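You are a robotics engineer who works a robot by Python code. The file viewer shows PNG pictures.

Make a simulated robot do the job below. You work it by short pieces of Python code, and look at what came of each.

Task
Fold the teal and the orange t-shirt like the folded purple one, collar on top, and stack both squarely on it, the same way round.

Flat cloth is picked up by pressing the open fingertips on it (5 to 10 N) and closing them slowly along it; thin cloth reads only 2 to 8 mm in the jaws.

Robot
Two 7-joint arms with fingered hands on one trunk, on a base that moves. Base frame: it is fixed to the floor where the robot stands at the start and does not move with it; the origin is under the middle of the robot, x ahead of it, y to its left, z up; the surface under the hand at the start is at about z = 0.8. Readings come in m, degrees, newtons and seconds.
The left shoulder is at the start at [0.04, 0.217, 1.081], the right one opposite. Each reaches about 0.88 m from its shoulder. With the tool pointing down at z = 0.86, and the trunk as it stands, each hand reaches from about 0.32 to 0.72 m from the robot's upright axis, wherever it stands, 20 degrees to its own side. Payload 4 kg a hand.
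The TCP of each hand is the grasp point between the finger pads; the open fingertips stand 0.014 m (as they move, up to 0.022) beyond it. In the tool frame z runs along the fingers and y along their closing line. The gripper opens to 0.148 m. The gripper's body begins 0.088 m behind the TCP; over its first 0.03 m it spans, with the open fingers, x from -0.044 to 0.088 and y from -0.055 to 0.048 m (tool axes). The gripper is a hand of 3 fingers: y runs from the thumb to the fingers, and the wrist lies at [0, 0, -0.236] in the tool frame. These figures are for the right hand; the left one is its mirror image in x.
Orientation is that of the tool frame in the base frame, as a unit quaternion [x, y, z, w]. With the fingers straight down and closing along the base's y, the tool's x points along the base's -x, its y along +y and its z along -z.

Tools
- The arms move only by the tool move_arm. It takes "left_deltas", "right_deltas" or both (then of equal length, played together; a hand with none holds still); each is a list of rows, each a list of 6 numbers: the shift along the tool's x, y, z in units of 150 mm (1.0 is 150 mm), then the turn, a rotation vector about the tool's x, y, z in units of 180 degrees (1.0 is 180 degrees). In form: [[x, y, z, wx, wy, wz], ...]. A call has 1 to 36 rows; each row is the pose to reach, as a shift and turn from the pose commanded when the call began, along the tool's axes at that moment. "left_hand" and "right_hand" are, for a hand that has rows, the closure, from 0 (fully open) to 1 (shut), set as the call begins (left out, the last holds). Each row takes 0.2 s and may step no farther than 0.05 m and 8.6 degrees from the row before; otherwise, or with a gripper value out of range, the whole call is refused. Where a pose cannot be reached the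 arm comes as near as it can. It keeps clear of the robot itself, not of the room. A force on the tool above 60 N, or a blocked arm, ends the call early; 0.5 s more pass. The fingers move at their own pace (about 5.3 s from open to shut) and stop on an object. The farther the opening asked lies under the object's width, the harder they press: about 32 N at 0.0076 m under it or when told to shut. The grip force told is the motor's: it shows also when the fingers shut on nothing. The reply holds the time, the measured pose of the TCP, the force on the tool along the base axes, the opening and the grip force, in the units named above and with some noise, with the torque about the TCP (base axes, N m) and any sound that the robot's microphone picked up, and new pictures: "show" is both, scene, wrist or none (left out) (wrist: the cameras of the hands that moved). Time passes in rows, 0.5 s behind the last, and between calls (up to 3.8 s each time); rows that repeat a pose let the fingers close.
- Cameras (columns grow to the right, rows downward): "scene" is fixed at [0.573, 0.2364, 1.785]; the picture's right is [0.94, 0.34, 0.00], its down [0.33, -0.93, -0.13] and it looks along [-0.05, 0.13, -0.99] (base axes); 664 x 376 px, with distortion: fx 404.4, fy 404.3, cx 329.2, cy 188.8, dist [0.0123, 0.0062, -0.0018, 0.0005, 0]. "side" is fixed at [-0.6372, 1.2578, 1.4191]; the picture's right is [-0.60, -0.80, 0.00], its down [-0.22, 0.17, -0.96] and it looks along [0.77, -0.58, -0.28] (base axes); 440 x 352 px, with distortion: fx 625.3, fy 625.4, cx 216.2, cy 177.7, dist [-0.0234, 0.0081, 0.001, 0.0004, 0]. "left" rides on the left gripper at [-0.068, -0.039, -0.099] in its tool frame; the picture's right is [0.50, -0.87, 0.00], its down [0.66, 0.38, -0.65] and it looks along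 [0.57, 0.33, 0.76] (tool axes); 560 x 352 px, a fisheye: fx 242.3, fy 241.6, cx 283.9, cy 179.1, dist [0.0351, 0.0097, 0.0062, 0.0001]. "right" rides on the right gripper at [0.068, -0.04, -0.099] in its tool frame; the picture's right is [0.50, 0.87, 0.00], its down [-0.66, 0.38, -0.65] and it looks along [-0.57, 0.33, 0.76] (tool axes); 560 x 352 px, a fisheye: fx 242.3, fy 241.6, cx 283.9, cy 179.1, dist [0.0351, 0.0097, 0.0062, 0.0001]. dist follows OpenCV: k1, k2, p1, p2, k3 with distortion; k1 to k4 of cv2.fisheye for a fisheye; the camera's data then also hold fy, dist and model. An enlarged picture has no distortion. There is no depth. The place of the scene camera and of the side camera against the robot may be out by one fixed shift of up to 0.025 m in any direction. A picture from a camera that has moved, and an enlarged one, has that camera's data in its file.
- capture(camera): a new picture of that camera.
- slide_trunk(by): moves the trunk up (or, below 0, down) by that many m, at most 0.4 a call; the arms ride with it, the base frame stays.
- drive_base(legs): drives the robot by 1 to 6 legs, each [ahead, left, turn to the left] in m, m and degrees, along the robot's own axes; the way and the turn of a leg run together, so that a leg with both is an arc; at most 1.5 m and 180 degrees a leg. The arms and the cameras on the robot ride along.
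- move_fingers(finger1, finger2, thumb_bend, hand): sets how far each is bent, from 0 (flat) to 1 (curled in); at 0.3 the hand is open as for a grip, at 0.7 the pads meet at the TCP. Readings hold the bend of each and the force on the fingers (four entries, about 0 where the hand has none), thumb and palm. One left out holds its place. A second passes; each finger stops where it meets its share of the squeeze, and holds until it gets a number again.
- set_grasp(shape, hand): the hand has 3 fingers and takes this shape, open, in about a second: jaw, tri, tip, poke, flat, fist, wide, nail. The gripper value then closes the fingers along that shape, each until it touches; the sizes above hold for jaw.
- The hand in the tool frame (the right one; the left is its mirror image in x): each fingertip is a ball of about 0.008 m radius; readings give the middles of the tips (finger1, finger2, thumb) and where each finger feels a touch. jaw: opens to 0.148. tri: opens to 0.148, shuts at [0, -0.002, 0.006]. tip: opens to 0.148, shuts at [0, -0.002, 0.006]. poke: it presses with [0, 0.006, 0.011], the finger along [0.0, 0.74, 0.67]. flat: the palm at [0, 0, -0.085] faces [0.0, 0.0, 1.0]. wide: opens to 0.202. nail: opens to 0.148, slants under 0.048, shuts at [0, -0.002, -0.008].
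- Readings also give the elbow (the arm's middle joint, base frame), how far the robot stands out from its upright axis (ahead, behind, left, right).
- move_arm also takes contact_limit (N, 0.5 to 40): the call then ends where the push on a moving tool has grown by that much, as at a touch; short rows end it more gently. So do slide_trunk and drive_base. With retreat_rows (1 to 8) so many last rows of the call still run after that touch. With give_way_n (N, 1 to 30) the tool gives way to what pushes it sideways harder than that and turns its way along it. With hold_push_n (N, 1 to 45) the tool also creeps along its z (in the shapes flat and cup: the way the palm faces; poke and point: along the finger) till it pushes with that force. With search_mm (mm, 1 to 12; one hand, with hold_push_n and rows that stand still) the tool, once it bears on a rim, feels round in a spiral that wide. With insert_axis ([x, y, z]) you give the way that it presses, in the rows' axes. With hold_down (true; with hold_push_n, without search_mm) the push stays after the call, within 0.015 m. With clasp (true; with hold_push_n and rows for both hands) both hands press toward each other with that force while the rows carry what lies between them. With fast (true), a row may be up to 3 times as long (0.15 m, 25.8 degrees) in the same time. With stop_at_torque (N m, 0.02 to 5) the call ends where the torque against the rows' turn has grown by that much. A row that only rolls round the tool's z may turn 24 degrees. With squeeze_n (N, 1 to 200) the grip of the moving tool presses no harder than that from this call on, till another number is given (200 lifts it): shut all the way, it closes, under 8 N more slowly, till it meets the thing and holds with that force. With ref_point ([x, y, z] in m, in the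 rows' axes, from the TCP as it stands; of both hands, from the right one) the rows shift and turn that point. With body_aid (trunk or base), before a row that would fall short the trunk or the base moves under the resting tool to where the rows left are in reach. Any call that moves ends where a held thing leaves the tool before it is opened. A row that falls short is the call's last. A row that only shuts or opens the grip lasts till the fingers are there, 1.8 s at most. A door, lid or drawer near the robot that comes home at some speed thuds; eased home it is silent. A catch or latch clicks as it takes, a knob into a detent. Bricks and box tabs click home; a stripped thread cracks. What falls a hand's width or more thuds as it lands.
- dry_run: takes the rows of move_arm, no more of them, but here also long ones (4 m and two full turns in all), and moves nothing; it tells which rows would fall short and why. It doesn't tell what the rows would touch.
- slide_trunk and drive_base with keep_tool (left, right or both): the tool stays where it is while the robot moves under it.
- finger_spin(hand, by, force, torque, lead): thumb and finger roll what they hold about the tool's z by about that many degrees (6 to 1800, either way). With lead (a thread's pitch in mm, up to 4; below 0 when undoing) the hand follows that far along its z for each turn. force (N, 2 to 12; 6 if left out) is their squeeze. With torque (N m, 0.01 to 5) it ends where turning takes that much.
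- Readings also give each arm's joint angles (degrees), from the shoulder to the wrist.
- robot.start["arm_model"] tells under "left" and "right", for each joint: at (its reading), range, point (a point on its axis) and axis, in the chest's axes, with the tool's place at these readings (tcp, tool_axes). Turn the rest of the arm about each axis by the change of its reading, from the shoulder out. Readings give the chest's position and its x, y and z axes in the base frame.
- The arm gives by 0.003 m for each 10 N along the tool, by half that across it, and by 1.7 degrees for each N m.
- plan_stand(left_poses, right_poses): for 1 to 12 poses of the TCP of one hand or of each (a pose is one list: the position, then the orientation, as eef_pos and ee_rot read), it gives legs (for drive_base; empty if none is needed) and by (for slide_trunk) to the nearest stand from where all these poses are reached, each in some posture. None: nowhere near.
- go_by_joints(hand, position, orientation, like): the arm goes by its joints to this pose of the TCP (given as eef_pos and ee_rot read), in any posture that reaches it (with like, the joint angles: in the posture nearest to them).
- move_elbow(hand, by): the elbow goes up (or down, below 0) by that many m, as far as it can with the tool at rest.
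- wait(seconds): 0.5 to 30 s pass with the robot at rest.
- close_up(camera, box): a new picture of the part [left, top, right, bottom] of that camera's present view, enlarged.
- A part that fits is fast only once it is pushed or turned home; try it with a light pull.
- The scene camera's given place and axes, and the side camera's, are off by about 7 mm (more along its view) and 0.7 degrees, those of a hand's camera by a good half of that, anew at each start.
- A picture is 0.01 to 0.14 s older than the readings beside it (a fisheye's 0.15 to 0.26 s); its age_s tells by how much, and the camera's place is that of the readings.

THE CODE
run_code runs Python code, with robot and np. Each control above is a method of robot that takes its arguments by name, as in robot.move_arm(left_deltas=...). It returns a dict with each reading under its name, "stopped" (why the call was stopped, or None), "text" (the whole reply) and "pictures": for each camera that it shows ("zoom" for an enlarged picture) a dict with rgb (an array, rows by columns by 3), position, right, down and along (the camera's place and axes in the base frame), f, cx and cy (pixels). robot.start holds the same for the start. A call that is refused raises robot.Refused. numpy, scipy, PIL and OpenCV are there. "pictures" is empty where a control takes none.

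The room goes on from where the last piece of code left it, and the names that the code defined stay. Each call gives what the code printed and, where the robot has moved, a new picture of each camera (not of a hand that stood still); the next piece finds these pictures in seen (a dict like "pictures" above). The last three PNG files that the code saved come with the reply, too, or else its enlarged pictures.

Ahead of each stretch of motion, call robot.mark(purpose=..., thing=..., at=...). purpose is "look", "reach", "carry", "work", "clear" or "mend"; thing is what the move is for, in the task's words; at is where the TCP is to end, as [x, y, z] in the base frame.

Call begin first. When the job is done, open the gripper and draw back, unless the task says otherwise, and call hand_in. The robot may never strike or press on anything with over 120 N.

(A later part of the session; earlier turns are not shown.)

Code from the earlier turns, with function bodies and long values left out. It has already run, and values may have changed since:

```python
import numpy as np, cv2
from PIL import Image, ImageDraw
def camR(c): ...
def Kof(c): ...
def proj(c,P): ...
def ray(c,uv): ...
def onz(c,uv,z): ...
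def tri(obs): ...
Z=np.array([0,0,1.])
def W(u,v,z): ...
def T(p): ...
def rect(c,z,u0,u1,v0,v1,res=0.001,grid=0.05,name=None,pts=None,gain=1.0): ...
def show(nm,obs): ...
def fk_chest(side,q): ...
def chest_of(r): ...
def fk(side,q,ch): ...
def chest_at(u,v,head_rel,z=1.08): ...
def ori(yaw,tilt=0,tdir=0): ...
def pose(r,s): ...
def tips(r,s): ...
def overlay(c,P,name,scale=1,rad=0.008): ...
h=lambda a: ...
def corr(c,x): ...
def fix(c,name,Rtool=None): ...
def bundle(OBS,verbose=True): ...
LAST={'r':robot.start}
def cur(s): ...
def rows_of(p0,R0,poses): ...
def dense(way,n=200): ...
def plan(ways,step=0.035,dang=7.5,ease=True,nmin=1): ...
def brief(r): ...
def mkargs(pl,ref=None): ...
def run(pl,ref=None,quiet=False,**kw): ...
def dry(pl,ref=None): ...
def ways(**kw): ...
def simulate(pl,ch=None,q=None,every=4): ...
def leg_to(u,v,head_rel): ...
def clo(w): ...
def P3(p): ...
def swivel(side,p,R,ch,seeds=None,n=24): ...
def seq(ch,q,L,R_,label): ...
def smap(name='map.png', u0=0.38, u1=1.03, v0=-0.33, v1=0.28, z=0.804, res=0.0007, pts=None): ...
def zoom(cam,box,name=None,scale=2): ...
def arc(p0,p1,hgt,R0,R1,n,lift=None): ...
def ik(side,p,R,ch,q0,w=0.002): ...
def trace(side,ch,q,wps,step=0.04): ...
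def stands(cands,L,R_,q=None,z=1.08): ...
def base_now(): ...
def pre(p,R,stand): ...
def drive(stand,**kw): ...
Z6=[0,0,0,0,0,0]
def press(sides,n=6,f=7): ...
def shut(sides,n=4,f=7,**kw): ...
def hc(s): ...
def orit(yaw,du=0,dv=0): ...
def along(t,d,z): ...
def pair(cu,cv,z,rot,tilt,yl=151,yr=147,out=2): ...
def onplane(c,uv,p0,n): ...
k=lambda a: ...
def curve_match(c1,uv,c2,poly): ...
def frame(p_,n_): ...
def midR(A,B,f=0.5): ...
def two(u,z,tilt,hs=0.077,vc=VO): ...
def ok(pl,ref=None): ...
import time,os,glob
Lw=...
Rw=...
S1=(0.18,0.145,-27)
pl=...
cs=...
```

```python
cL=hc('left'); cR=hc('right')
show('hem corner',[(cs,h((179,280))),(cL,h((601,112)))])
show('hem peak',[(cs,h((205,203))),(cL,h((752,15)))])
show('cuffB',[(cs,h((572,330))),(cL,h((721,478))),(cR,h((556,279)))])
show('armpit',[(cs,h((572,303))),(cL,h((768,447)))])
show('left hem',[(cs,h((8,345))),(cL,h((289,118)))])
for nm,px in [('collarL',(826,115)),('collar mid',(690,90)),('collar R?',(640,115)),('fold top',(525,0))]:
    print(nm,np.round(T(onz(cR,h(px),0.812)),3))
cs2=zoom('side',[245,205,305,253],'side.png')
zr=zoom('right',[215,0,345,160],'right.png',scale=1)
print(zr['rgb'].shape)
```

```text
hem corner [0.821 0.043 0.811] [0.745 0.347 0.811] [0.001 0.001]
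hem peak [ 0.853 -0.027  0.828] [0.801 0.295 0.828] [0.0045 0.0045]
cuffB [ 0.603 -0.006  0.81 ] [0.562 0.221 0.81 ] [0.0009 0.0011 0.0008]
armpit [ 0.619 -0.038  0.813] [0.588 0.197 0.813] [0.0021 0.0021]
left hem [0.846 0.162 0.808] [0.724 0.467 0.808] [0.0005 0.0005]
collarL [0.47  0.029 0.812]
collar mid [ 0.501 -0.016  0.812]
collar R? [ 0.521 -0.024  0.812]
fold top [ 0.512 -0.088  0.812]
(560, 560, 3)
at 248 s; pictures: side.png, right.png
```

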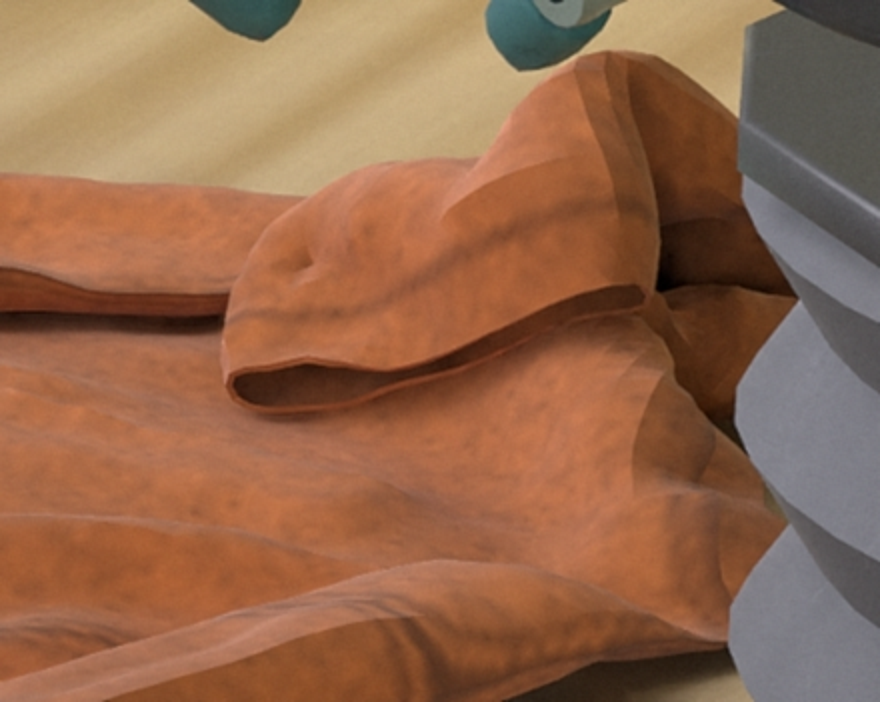

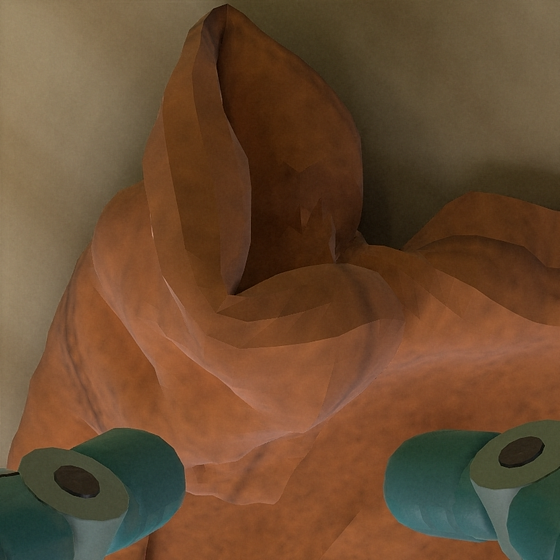

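```python
show('A',[(cs2,h((652,288))),(zr,(398,320))])
show('peak',[(cs2,h((610,55))),(zr,(222,322))])
show('bulge',[(cs2,h((650,335))),(zr,(450,290))])
show('B',[(cs2,h((228,382))),(zr,(281,502))])
_=rect(zr,0.845,0.47,0.63,-0.12,0.03,res=0.0002,grid=0.01,name='a.png',gain=1.6)
zl=zoom('left',[270,0,400,130],'left.png',scale=1)
_=rect(zl,0.815,0.75,0.88,-0.06,0.08,res=0.0002,grid=0.01,name='b.png')
cs3=zoom('side',[175,203,225,243],'side.png')
```

```text
A [ 0.528 -0.016  0.839] [0.495 0.183 0.839] [0.0034 0.0034]
peak [ 0.548 -0.045  0.871] [0.524 0.164 0.871] [0.0006 0.0006]
bulge [ 0.52  -0.009  0.833] [0.486 0.186 0.833] [0.0008 0.0008]
B [ 0.603 -0.004  0.809] [0.56  0.222 0.809] [0.0006 0.0006]
at 248 s; pictures: left.png, b.png, side.png
```

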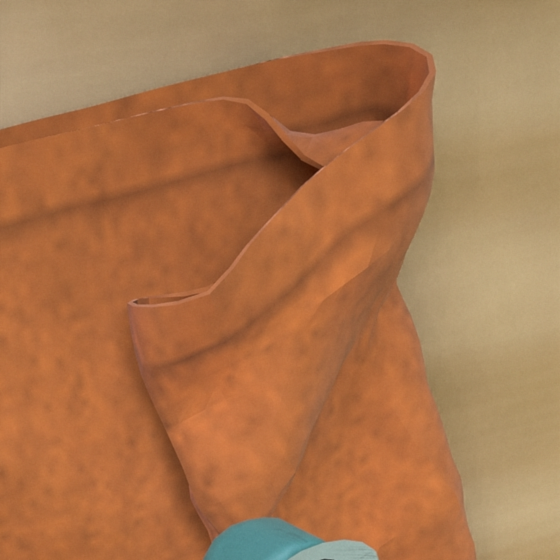

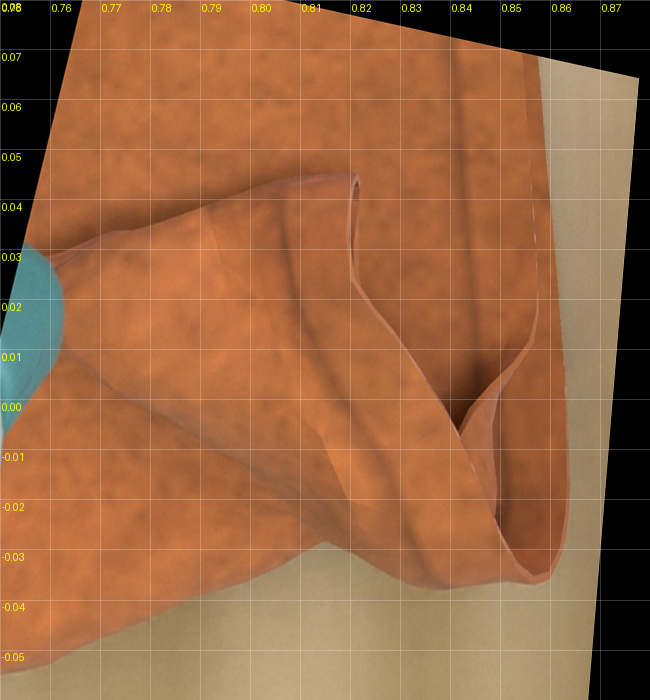

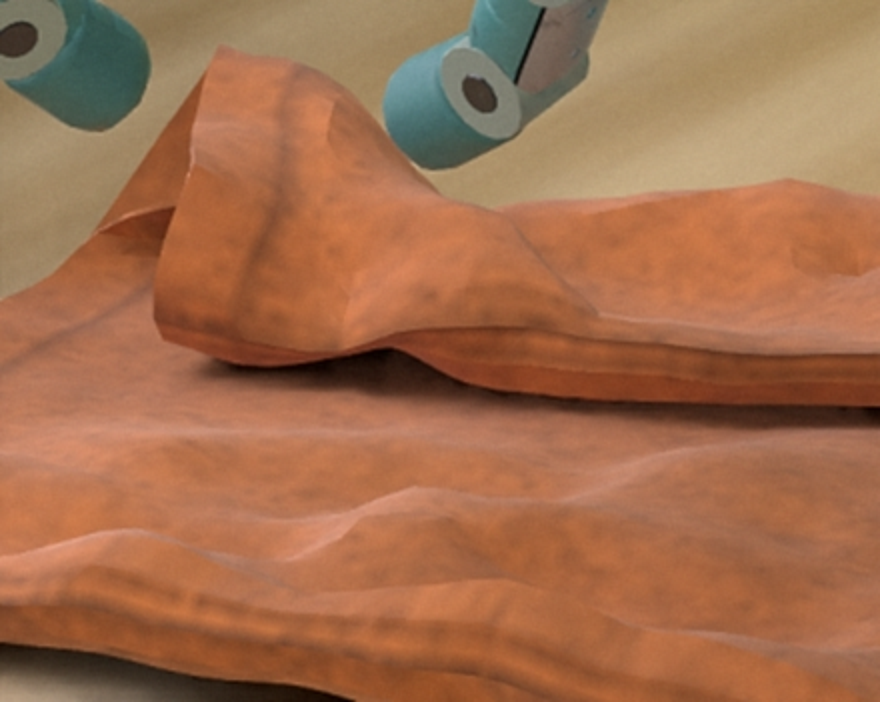

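View /workdir/a.png

```text
The path /workdir/a.png does not exist. Please provide a valid path.
```

```python
def tipsat(u,v,yaw,w):
    rr=0.008+w*0.5
    return [(u+rr*np.cos(np.radians(yaw+k)),v+rr*np.sin(np.radians(yaw+k))) for k in (60,-60,180)]
print(np.round(tipsat(0.535,-0.03,150,0.034),3))
_=rect(zr,0.845,0.47,0.63,-0.12,0.03,res=0.0002,grid=0.01,name='a.png',gain=1.6,pts=tipsat(0.535,-0.03,150,0.034))
print(os.getcwd())
```

```text
[[ 0.513 -0.042]
 [ 0.535 -0.005]
 [ 0.557 -0.043]]
/workdir/runs/start0
at 248 s; pictures: a.png
```

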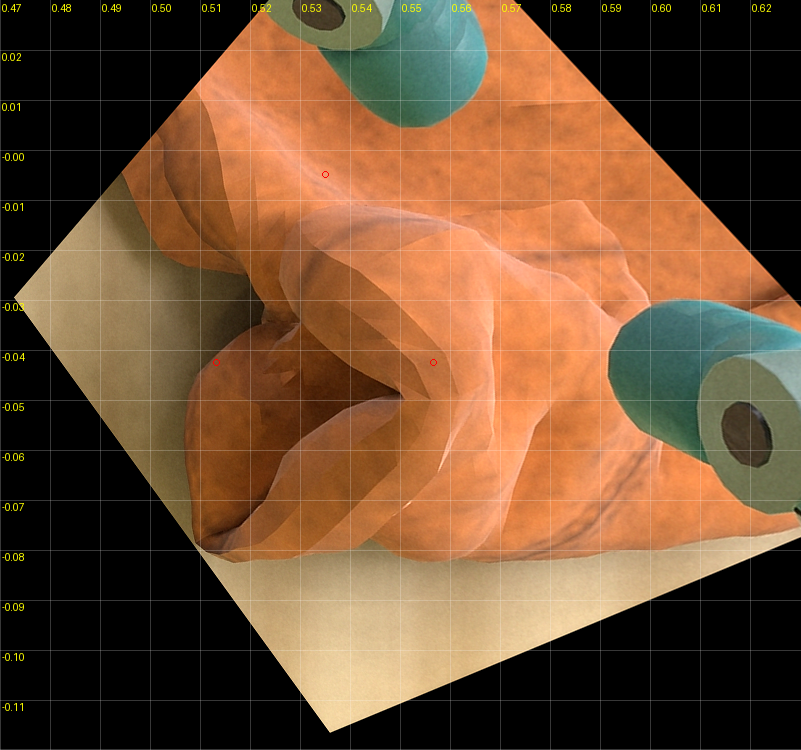

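```python
RLg=ori(57,20,237); RRg=ori(157,0,0)
pl=plan(ways(left=[(W(0.80,0.055,0.878),ori(70,20,-100)),(W(0.812,0.032,0.85),RLg),(W(0.808,0.025,0.831),RLg)],
             right=[(W(0.546,-0.022,0.90),ori(145,2,-85)),(W(0.540,-0.029,0.878),RRg),(W(0.540,-0.029,0.851),RRg)]),step=0.03)
simulate(pl)
if ok(pl):
    robot.mark(purpose='reach',thing='orange t-shirt (right cuff and hem corner)',at=P3(pl['right'][-1][0]))
    r=run(pl,right_hand=clo(0.038))
    cs=zoom('side',[170,190,310,290],'side.png')
    zl=zoom('left',[200,80,380,240],'left.png',scale=1); zr=zoom('right',[190,80,370,240],'right.png',scale=1)
```

```text
left rows 11 worst 0.0000 q [95, 30, -107, 64, -85, 84, -94] elbow end [0.685 0.311 1.1  ] elbow v [0.311 0.428] zmin 1.100
right rows 11 worst 0.0000 q [103, 12, -104, 111, -109, 90, 66] elbow end [ 0.418 -0.272  1.152] elbow v [-0.272 -0.207] zmin 1.152
l uvz [0.8084 0.0249 0.8308] yaw 57.2 z [-0.19 -0.28 -0.94] F [-0.1 -0.1  0.3] w 0.0439 g 0.1 elb [0.684 0.315 1.104] q [96, 30, -107, 65, -85, 84, -92]
r uvz [ 0.5397 -0.0293  0.8506] yaw 157.1 z [ 0. -0. -1.] F [0.2 1.1 0.9] w 0.038 g 0.0 elb [ 0.417 -0.272  1.155] q [103, 12, -104, 112, -109, 90, 67]
t 251.7 base [0.185 0.146] head -27.0 chest z 1.0792
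   left joints allow a turn about the tool's z of [70.0, -270.0]
   right joints allow a turn about the tool's z of [140.0, -240.0]
at 252 s; pictures: scene, right, left, side, side.png, left.png, right.png
```

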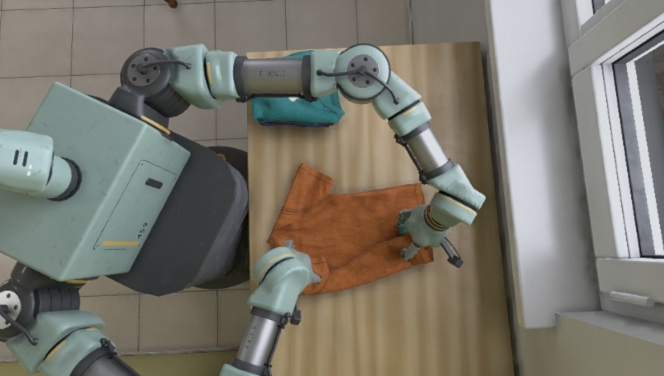

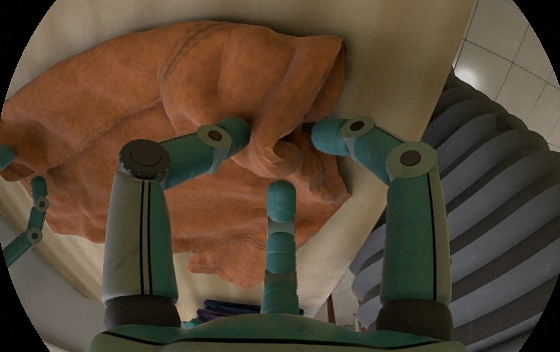

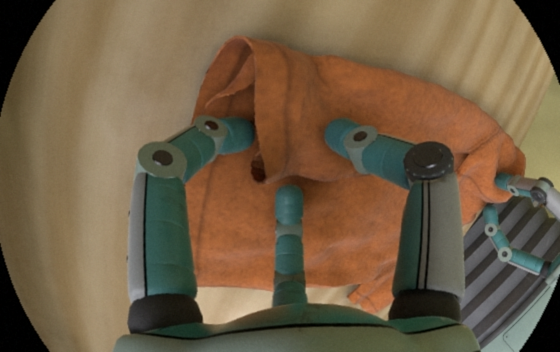

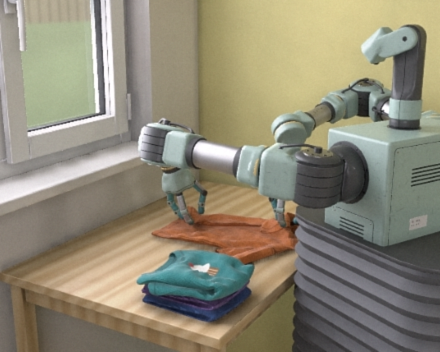

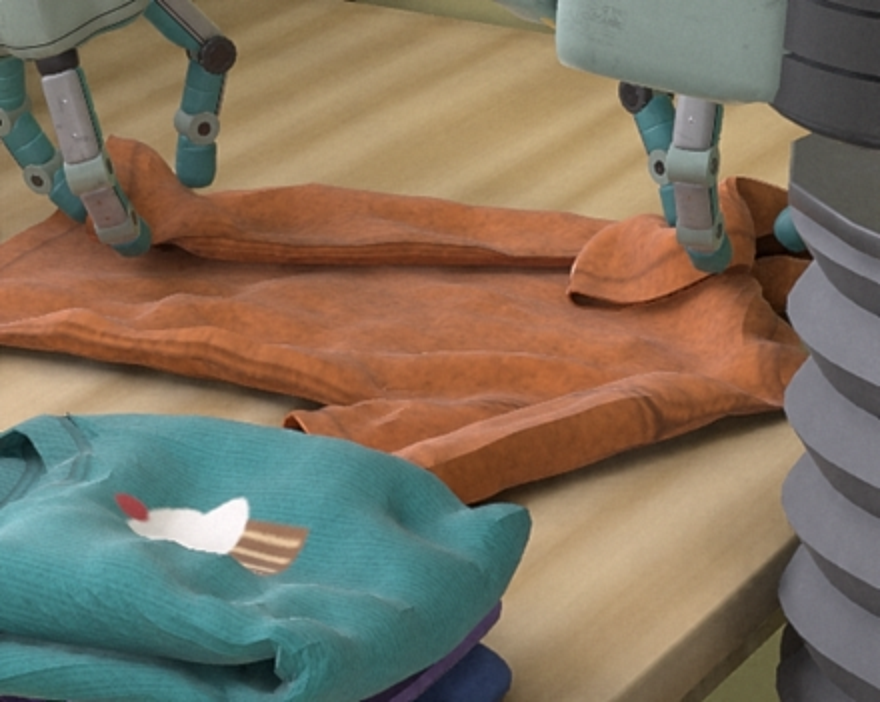

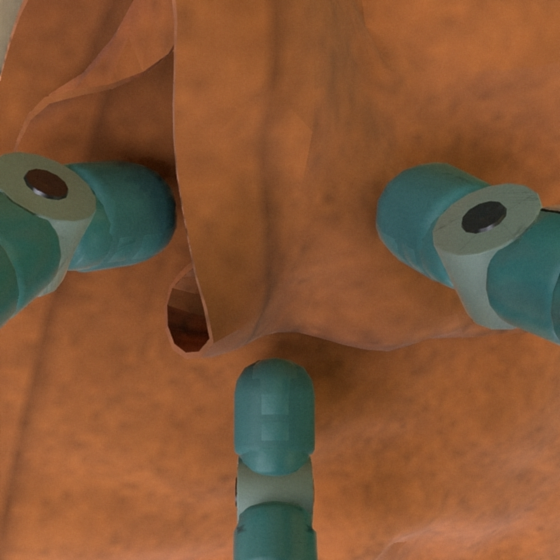

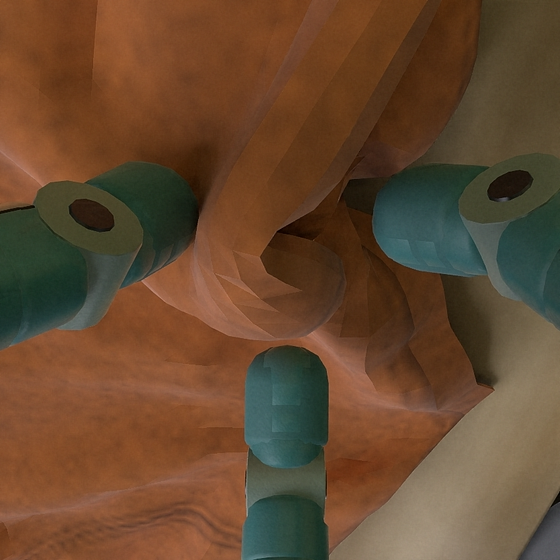

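```python
robot.mark(purpose='work',thing='orange t-shirt (re-lay the right side fold)',at=P3(W(0.575,0.012,0.838)))
r=robot.move_arm(left_deltas=[Z6]*2,right_deltas=[Z6]*2,left_hand=1.0,right_hand=1.0); LAST['r']=r; brief(r)
zl=zoom('left',[200,80,380,240],'left.png',scale=1); zr=zoom('right',[190,80,370,240],'right.png',scale=1)
cs=zoom('side',[170,190,310,290],'side.png')
```

```text
l uvz [0.8082 0.0241 0.8312] yaw 57.2 z [-0.19 -0.28 -0.94] F [-0.  -0.3  0.6] w 0.0 g 32.3 elb [0.683 0.314 1.104] q [96, 30, -107, 65, -85, 84, -92]
r uvz [ 0.5398 -0.0294  0.8507] yaw 157.1 z [ 0. -0. -1.] F [0.3 1.  0.7] w 0.0 g 32.3 elb [ 0.417 -0.272  1.155] q [103, 12, -104, 112, -109, 90, 67]
t 254.3 base [0.185 0.146] head -27.0 chest z 1.0792
   left_mean force [0.02, -0.2, 0.52]
   right_mean force [-0.06, 1.1, 0.8]
   left joints allow a turn about the tool's z of [70.0, -270.0]
   right joints allow a turn about the tool's z of [140.0, -240.0]
at 254 s; pictures: scene, right, left, side, left.png, right.png, side.png
```

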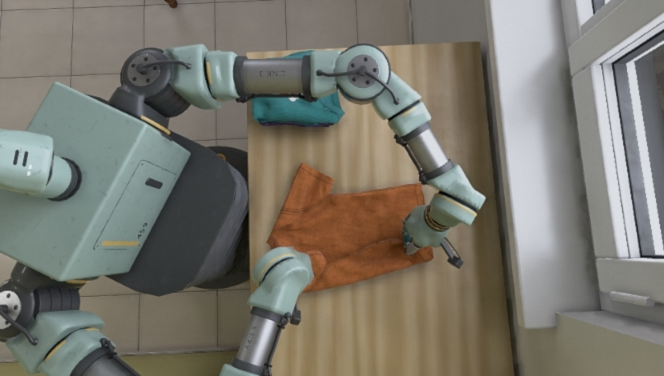

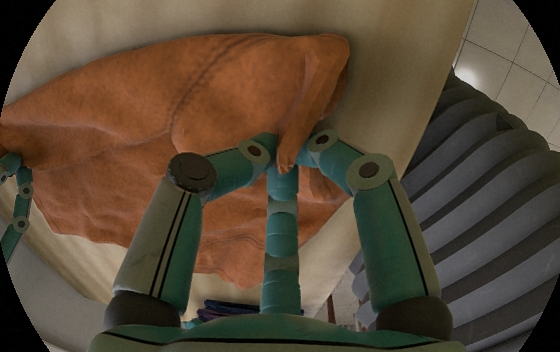

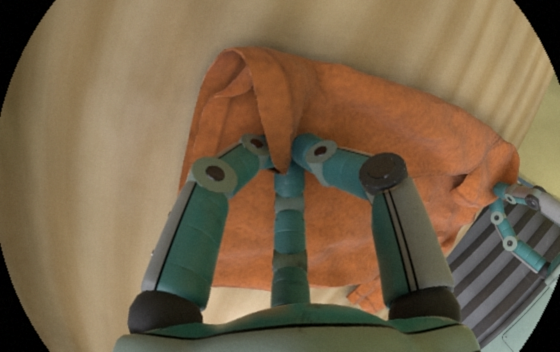

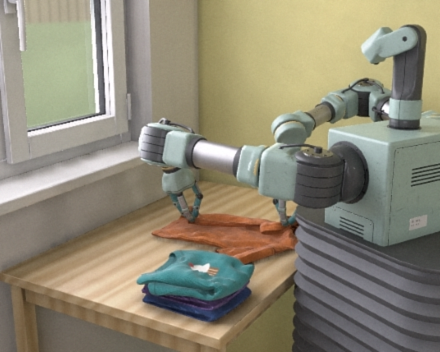

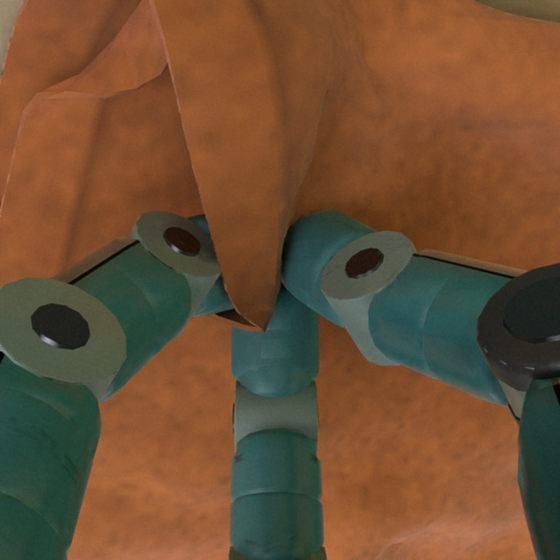

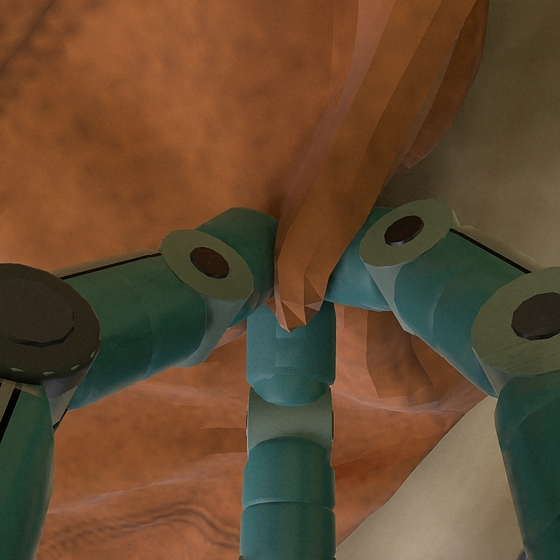

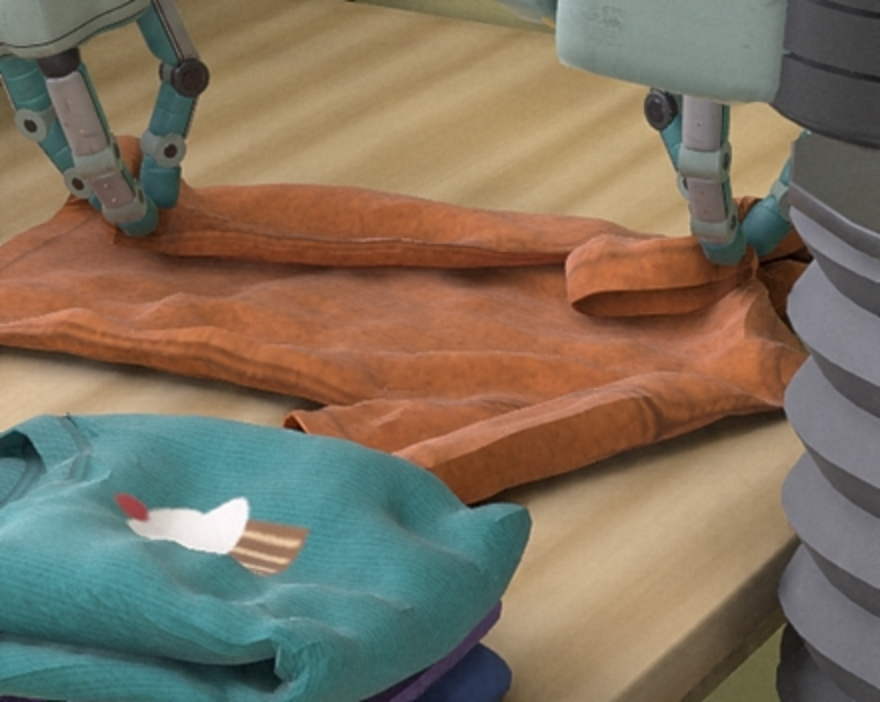

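```python
pl=plan(ways(left=[(W(0.828,-0.015,0.858),ori(48,20,260)),(W(0.85,-0.082,0.852),ori(40,23,280)),(W(0.851,-0.058,0.848),ori(38,22,275)),(W(0.85,-0.038,0.833),ori(37,20,270))],
             right=[(W(0.548,-0.035,0.885),ori(154,5,-40)),(W(0.560,-0.030,0.895),ori(150,12,-60)),(W(0.566,0.000,0.872),ori(148,18,-70)),(W(0.566,0.010,0.843),ori(147,20,-70))]),step=0.018,dang=6)
simulate(pl)
if ok(pl):
    r=run(pl)
    zz,raw=smap('map.png',0.42,0.92,-0.22,0.26,res=0.0005)
    cs=zoom('side',[150,190,310,300],'side.png')
```

```text
left rows 12 worst 0.0000 q [94, 22, -106, 55, -88, 75, -109] elbow end [0.681 0.261 1.095] elbow v [0.238 0.309] zmin 1.095
right rows 12 worst 0.0000 q [107, -7, -110, 105, -118, 99, 85] elbow end [ 0.465 -0.159  1.177] elbow v [-0.272 -0.159] zmin 1.158
l uvz [ 0.8497 -0.0384  0.833 ] yaw 35.2 z [ 0.   -0.34 -0.94] F [-0.6  0.3  1.4] w 0.0 g 31.7 elb [0.68  0.267 1.098] q [94, 23, -105, 57, -89, 75, -108]
r uvz [0.5661 0.0104 0.8433] yaw 148.5 z [ 0.11 -0.32 -0.94] F [0.3 0.4 0.3] w 0.0 g 31.9 elb [ 0.462 -0.16   1.18 ] q [108, -7, -110, 106, -118, 99, 86]
t 257.5 base [0.185 0.146] head -27.0 chest z 1.0792
   left joints allow a turn about the tool's z of [60.0, -280.0]
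   right joints allow a turn about the tool's z of [120.0, -260.0]
at 257 s; pictures: scene, right, left, side, map.png, side.png
```

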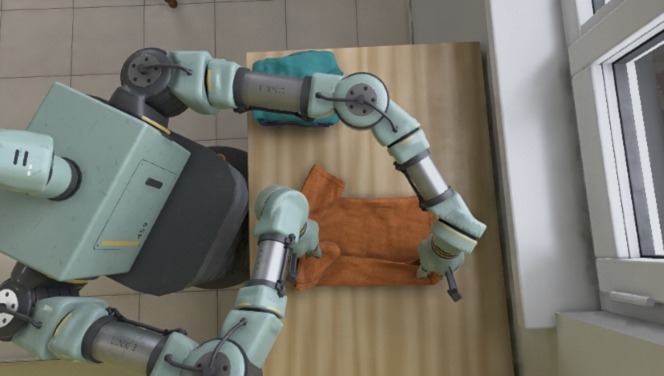

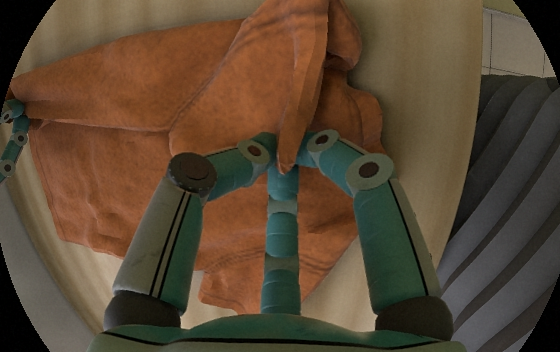

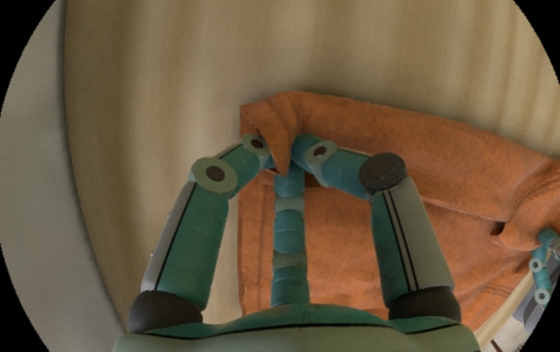

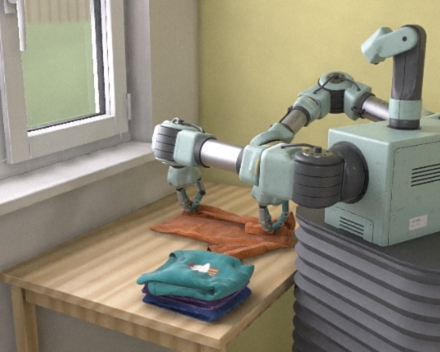

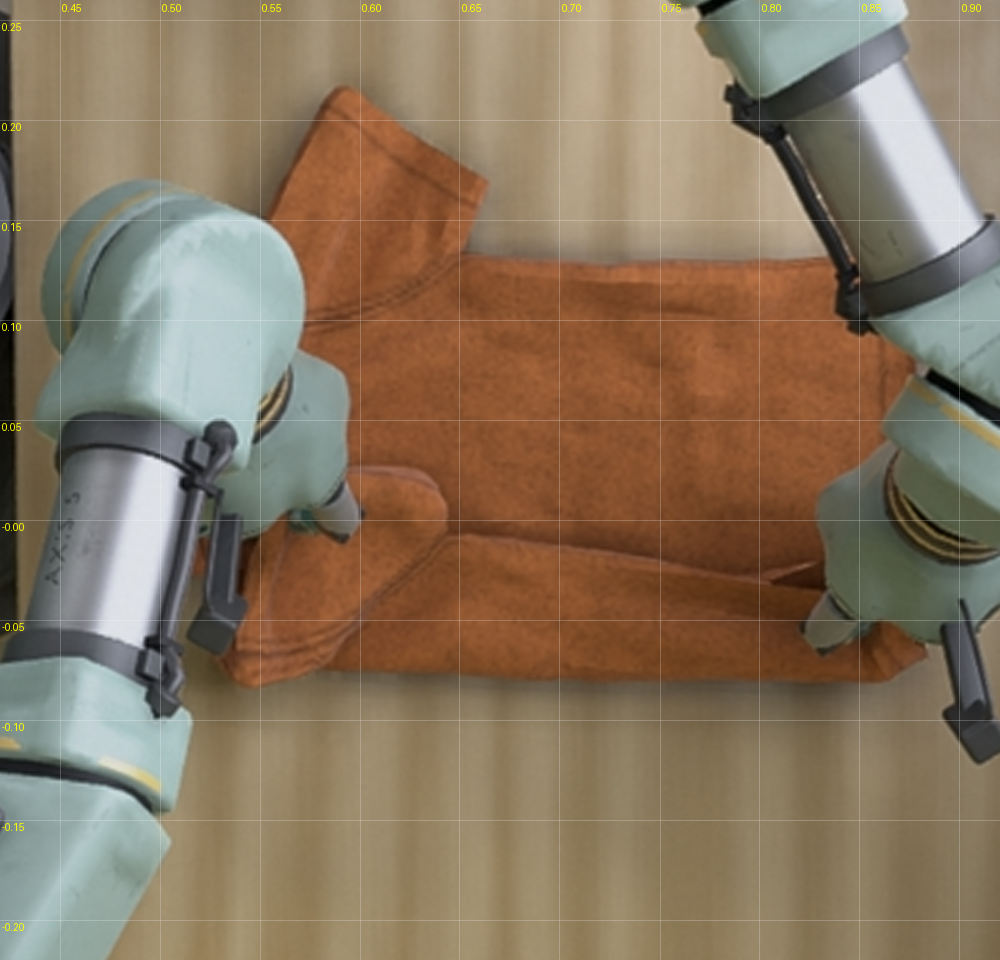

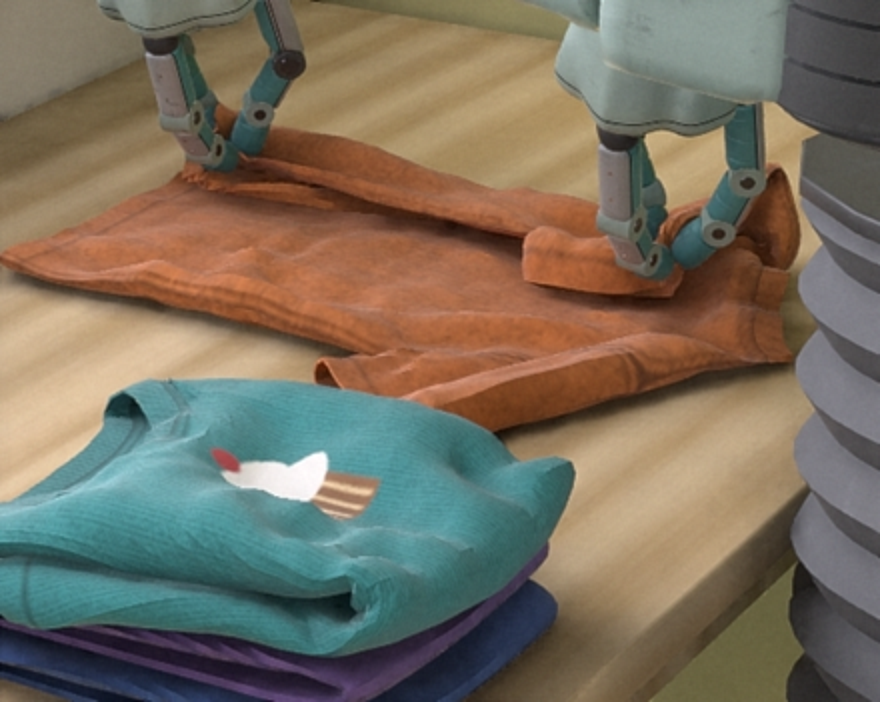

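```python
pl=plan(ways(left=[(W(0.847,-0.05,0.915),ori(40,5,300)),(W(0.838,-0.115,0.892),ori(42,12,-20)),(W(0.836,-0.135,0.853),ori(42,15,-20))],
             right=[(W(0.565,-0.04,0.975),ori(150,0,0)),(W(0.555,-0.125,0.955),ori(152,12,50)),(W(0.553,-0.142,0.916),ori(152,12,50))]),step=0.025,dang=6)
simulate(pl); print(ok(pl))
```

```text
left rows 13 worst 0.0000 q [97, -3, -116, 36, -99, 83, -98] elbow end [0.623 0.116 1.111] elbow v [0.114 0.259] zmin 1.100
right rows 13 worst 0.0000 q [105, 34, -97, 111, -104, 89, 51] elbow end [ 0.317 -0.369  1.156] elbow v [-0.369 -0.167] zmin 1.156
True
at 257 s; pictures: scene, side
```

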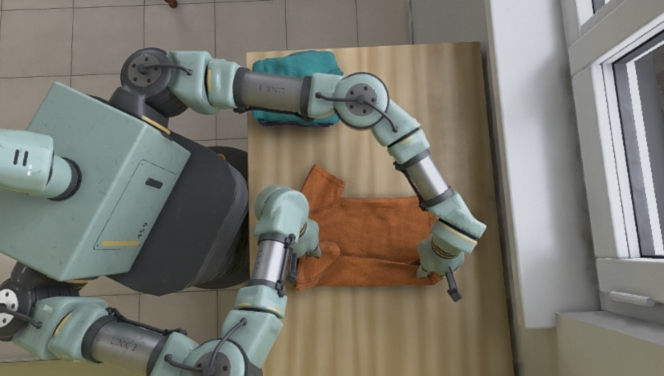

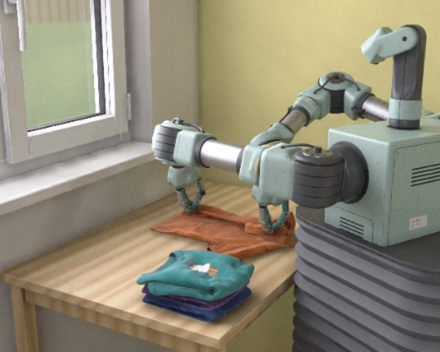

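```python
for tl,td in ((10,-110),(18,-100),(22,-100)):
    pl=plan(ways(left=[(W(0.847,-0.05,0.915),ori(40,5,300)),(W(0.838,-0.115,0.892),ori(42,12,-20)),(W(0.836,-0.135,0.853),ori(42,15,-20))],
             right=[(W(0.565,-0.04,0.975),ori(150,8,-80)),(W(0.555,-0.122,0.957),ori(152,tl,td)),(W(0.553,-0.138,0.918),ori(152,tl,td))]),step=0.025,dang=6)
    simulate({'right':pl['right']})
```

```text
right rows 13 worst 0.0000 q [113, 18, -109, 104, -105, 102, 49] elbow end [ 0.378 -0.296  1.212] elbow v [-0.296 -0.165] zmin 1.184
right rows 13 worst 0.0000 q [116, 13, -112, 104, -108, 104, 52] elbow end [ 0.392 -0.268  1.227] elbow v [-0.268 -0.165] zmin 1.184
right rows 13 worst 0.0000 q [117, 10, -114, 104, -109, 106, 53] elbow end [ 0.4   -0.252  1.233] elbow v [-0.252 -0.165] zmin 1.184
at 257 s; pictures: none, as the robot has not moved
```

```python
pl=plan(ways(left=[(W(0.847,-0.05,0.915),ori(40,5,300)),(W(0.838,-0.115,0.892),ori(42,12,-20)),(W(0.836,-0.135,0.853),ori(42,15,-20))],
             right=[(W(0.565,-0.04,0.975),ori(150,8,-80)),(W(0.555,-0.122,0.957),ori(152,12,-110)),(W(0.553,-0.138,0.918),ori(152,12,-110))]),step=0.025,dang=6)
simulate(pl)
if ok(pl):
    robot.mark(purpose='mend',thing='orange t-shirt (right side fold lies too far in)',at=P3(pl['right'][-1][0]))
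    r=run(pl)
    zz,raw=smap('map.png',0.42,0.92,-0.22,0.26,res=0.0005)
    cs=zoom('side',[150,170,330,300],'side.png')
```

```text
left rows 13 worst 0.0000 q [97, -3, -116, 36, -99, 83, -98] elbow end [0.623 0.116 1.111] elbow v [0.114 0.259] zmin 1.100
right rows 13 worst 0.0000 q [114, 17, -110, 103, -106, 103, 49] elbow end [ 0.383 -0.288  1.215] elbow v [-0.288 -0.165] zmin 1.184
l uvz [ 0.8356 -0.1346  0.8529] yaw 42.8 z [ 0.24 -0.09 -0.97] F [-1.3  0.3  1.5] w 0.0 g 32.2 elb [0.626 0.126 1.118] q [98, -1, -116, 40, -99, 82, -95]
r uvz [ 0.5531 -0.1393  0.918 ] yaw 152.2 z [-0.07 -0.2  -0.98] F [ 1.6 -0.   0. ] w 0.0 g 31.8 elb [ 0.379 -0.287  1.22 ] q [115, 17, -110, 104, -105, 103, 50]
t 261.4 base [0.185 0.146] head -27.0 chest z 1.0792
   left joints allow a turn about the tool's z of [70.0, -270.0]
   right joints allow a turn about the tool's z of [160.0, -220.0]
at 261 s; pictures: scene, right, left, side, map.png, side.png
```

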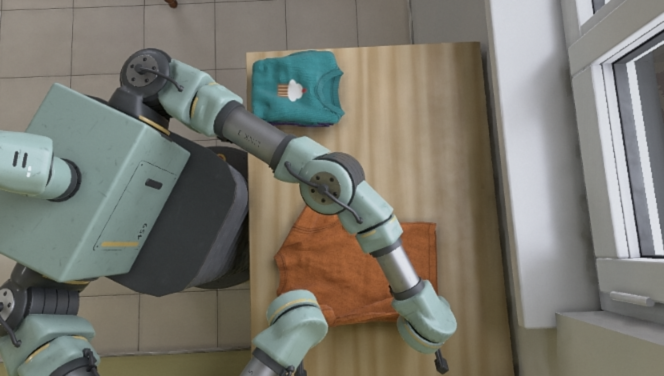

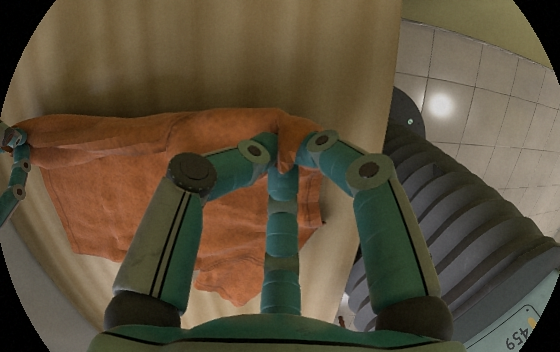

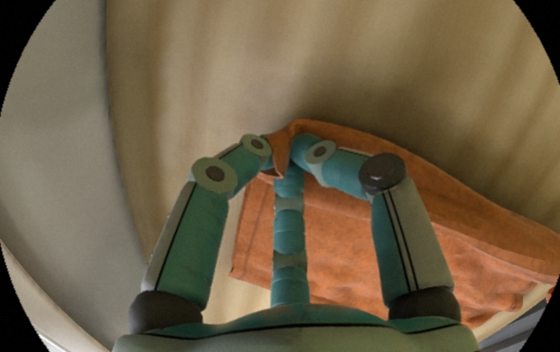

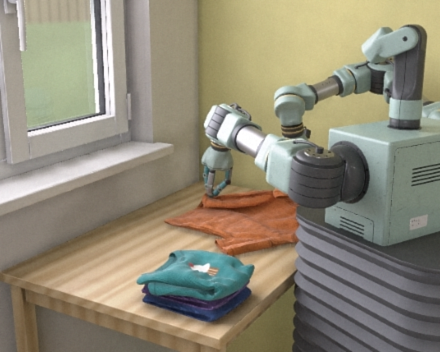

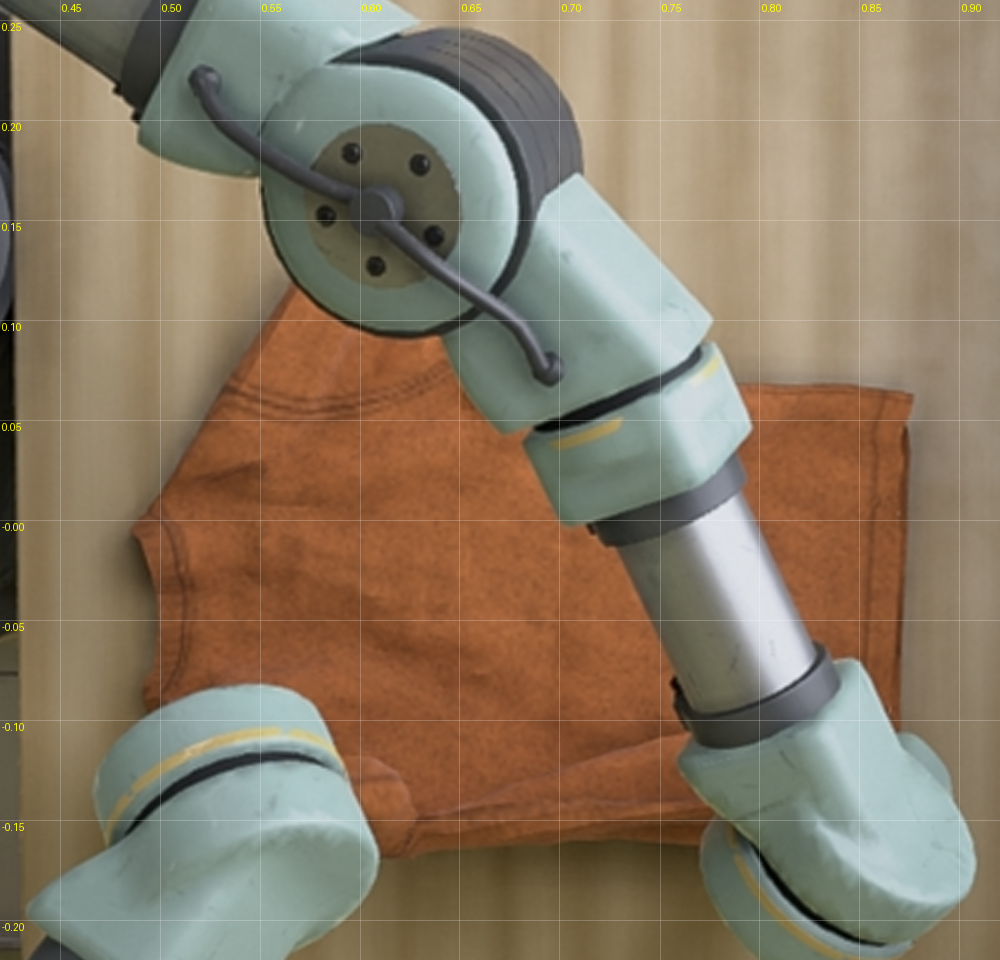

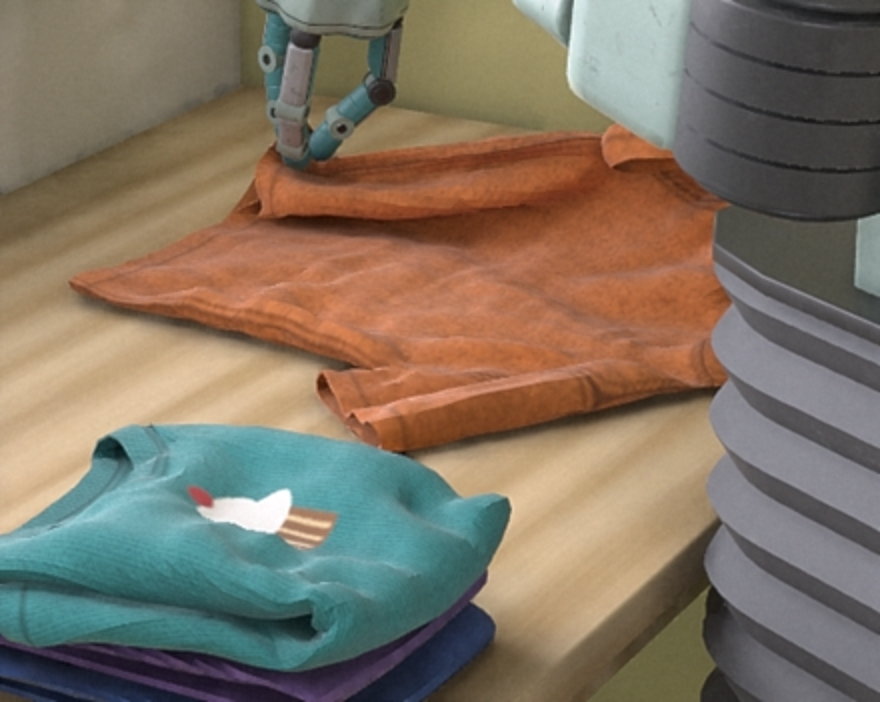

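```python
zl=zoom('left',[200,90,400,290],'left.png',scale=2)
cs=zoom('side',[180,180,240,228],'side.png')
zr=zoom('right',[0,80,240,280],'right.png',scale=2)
```

```text
at 261 s; pictures: left.png, side.png, right.png
```

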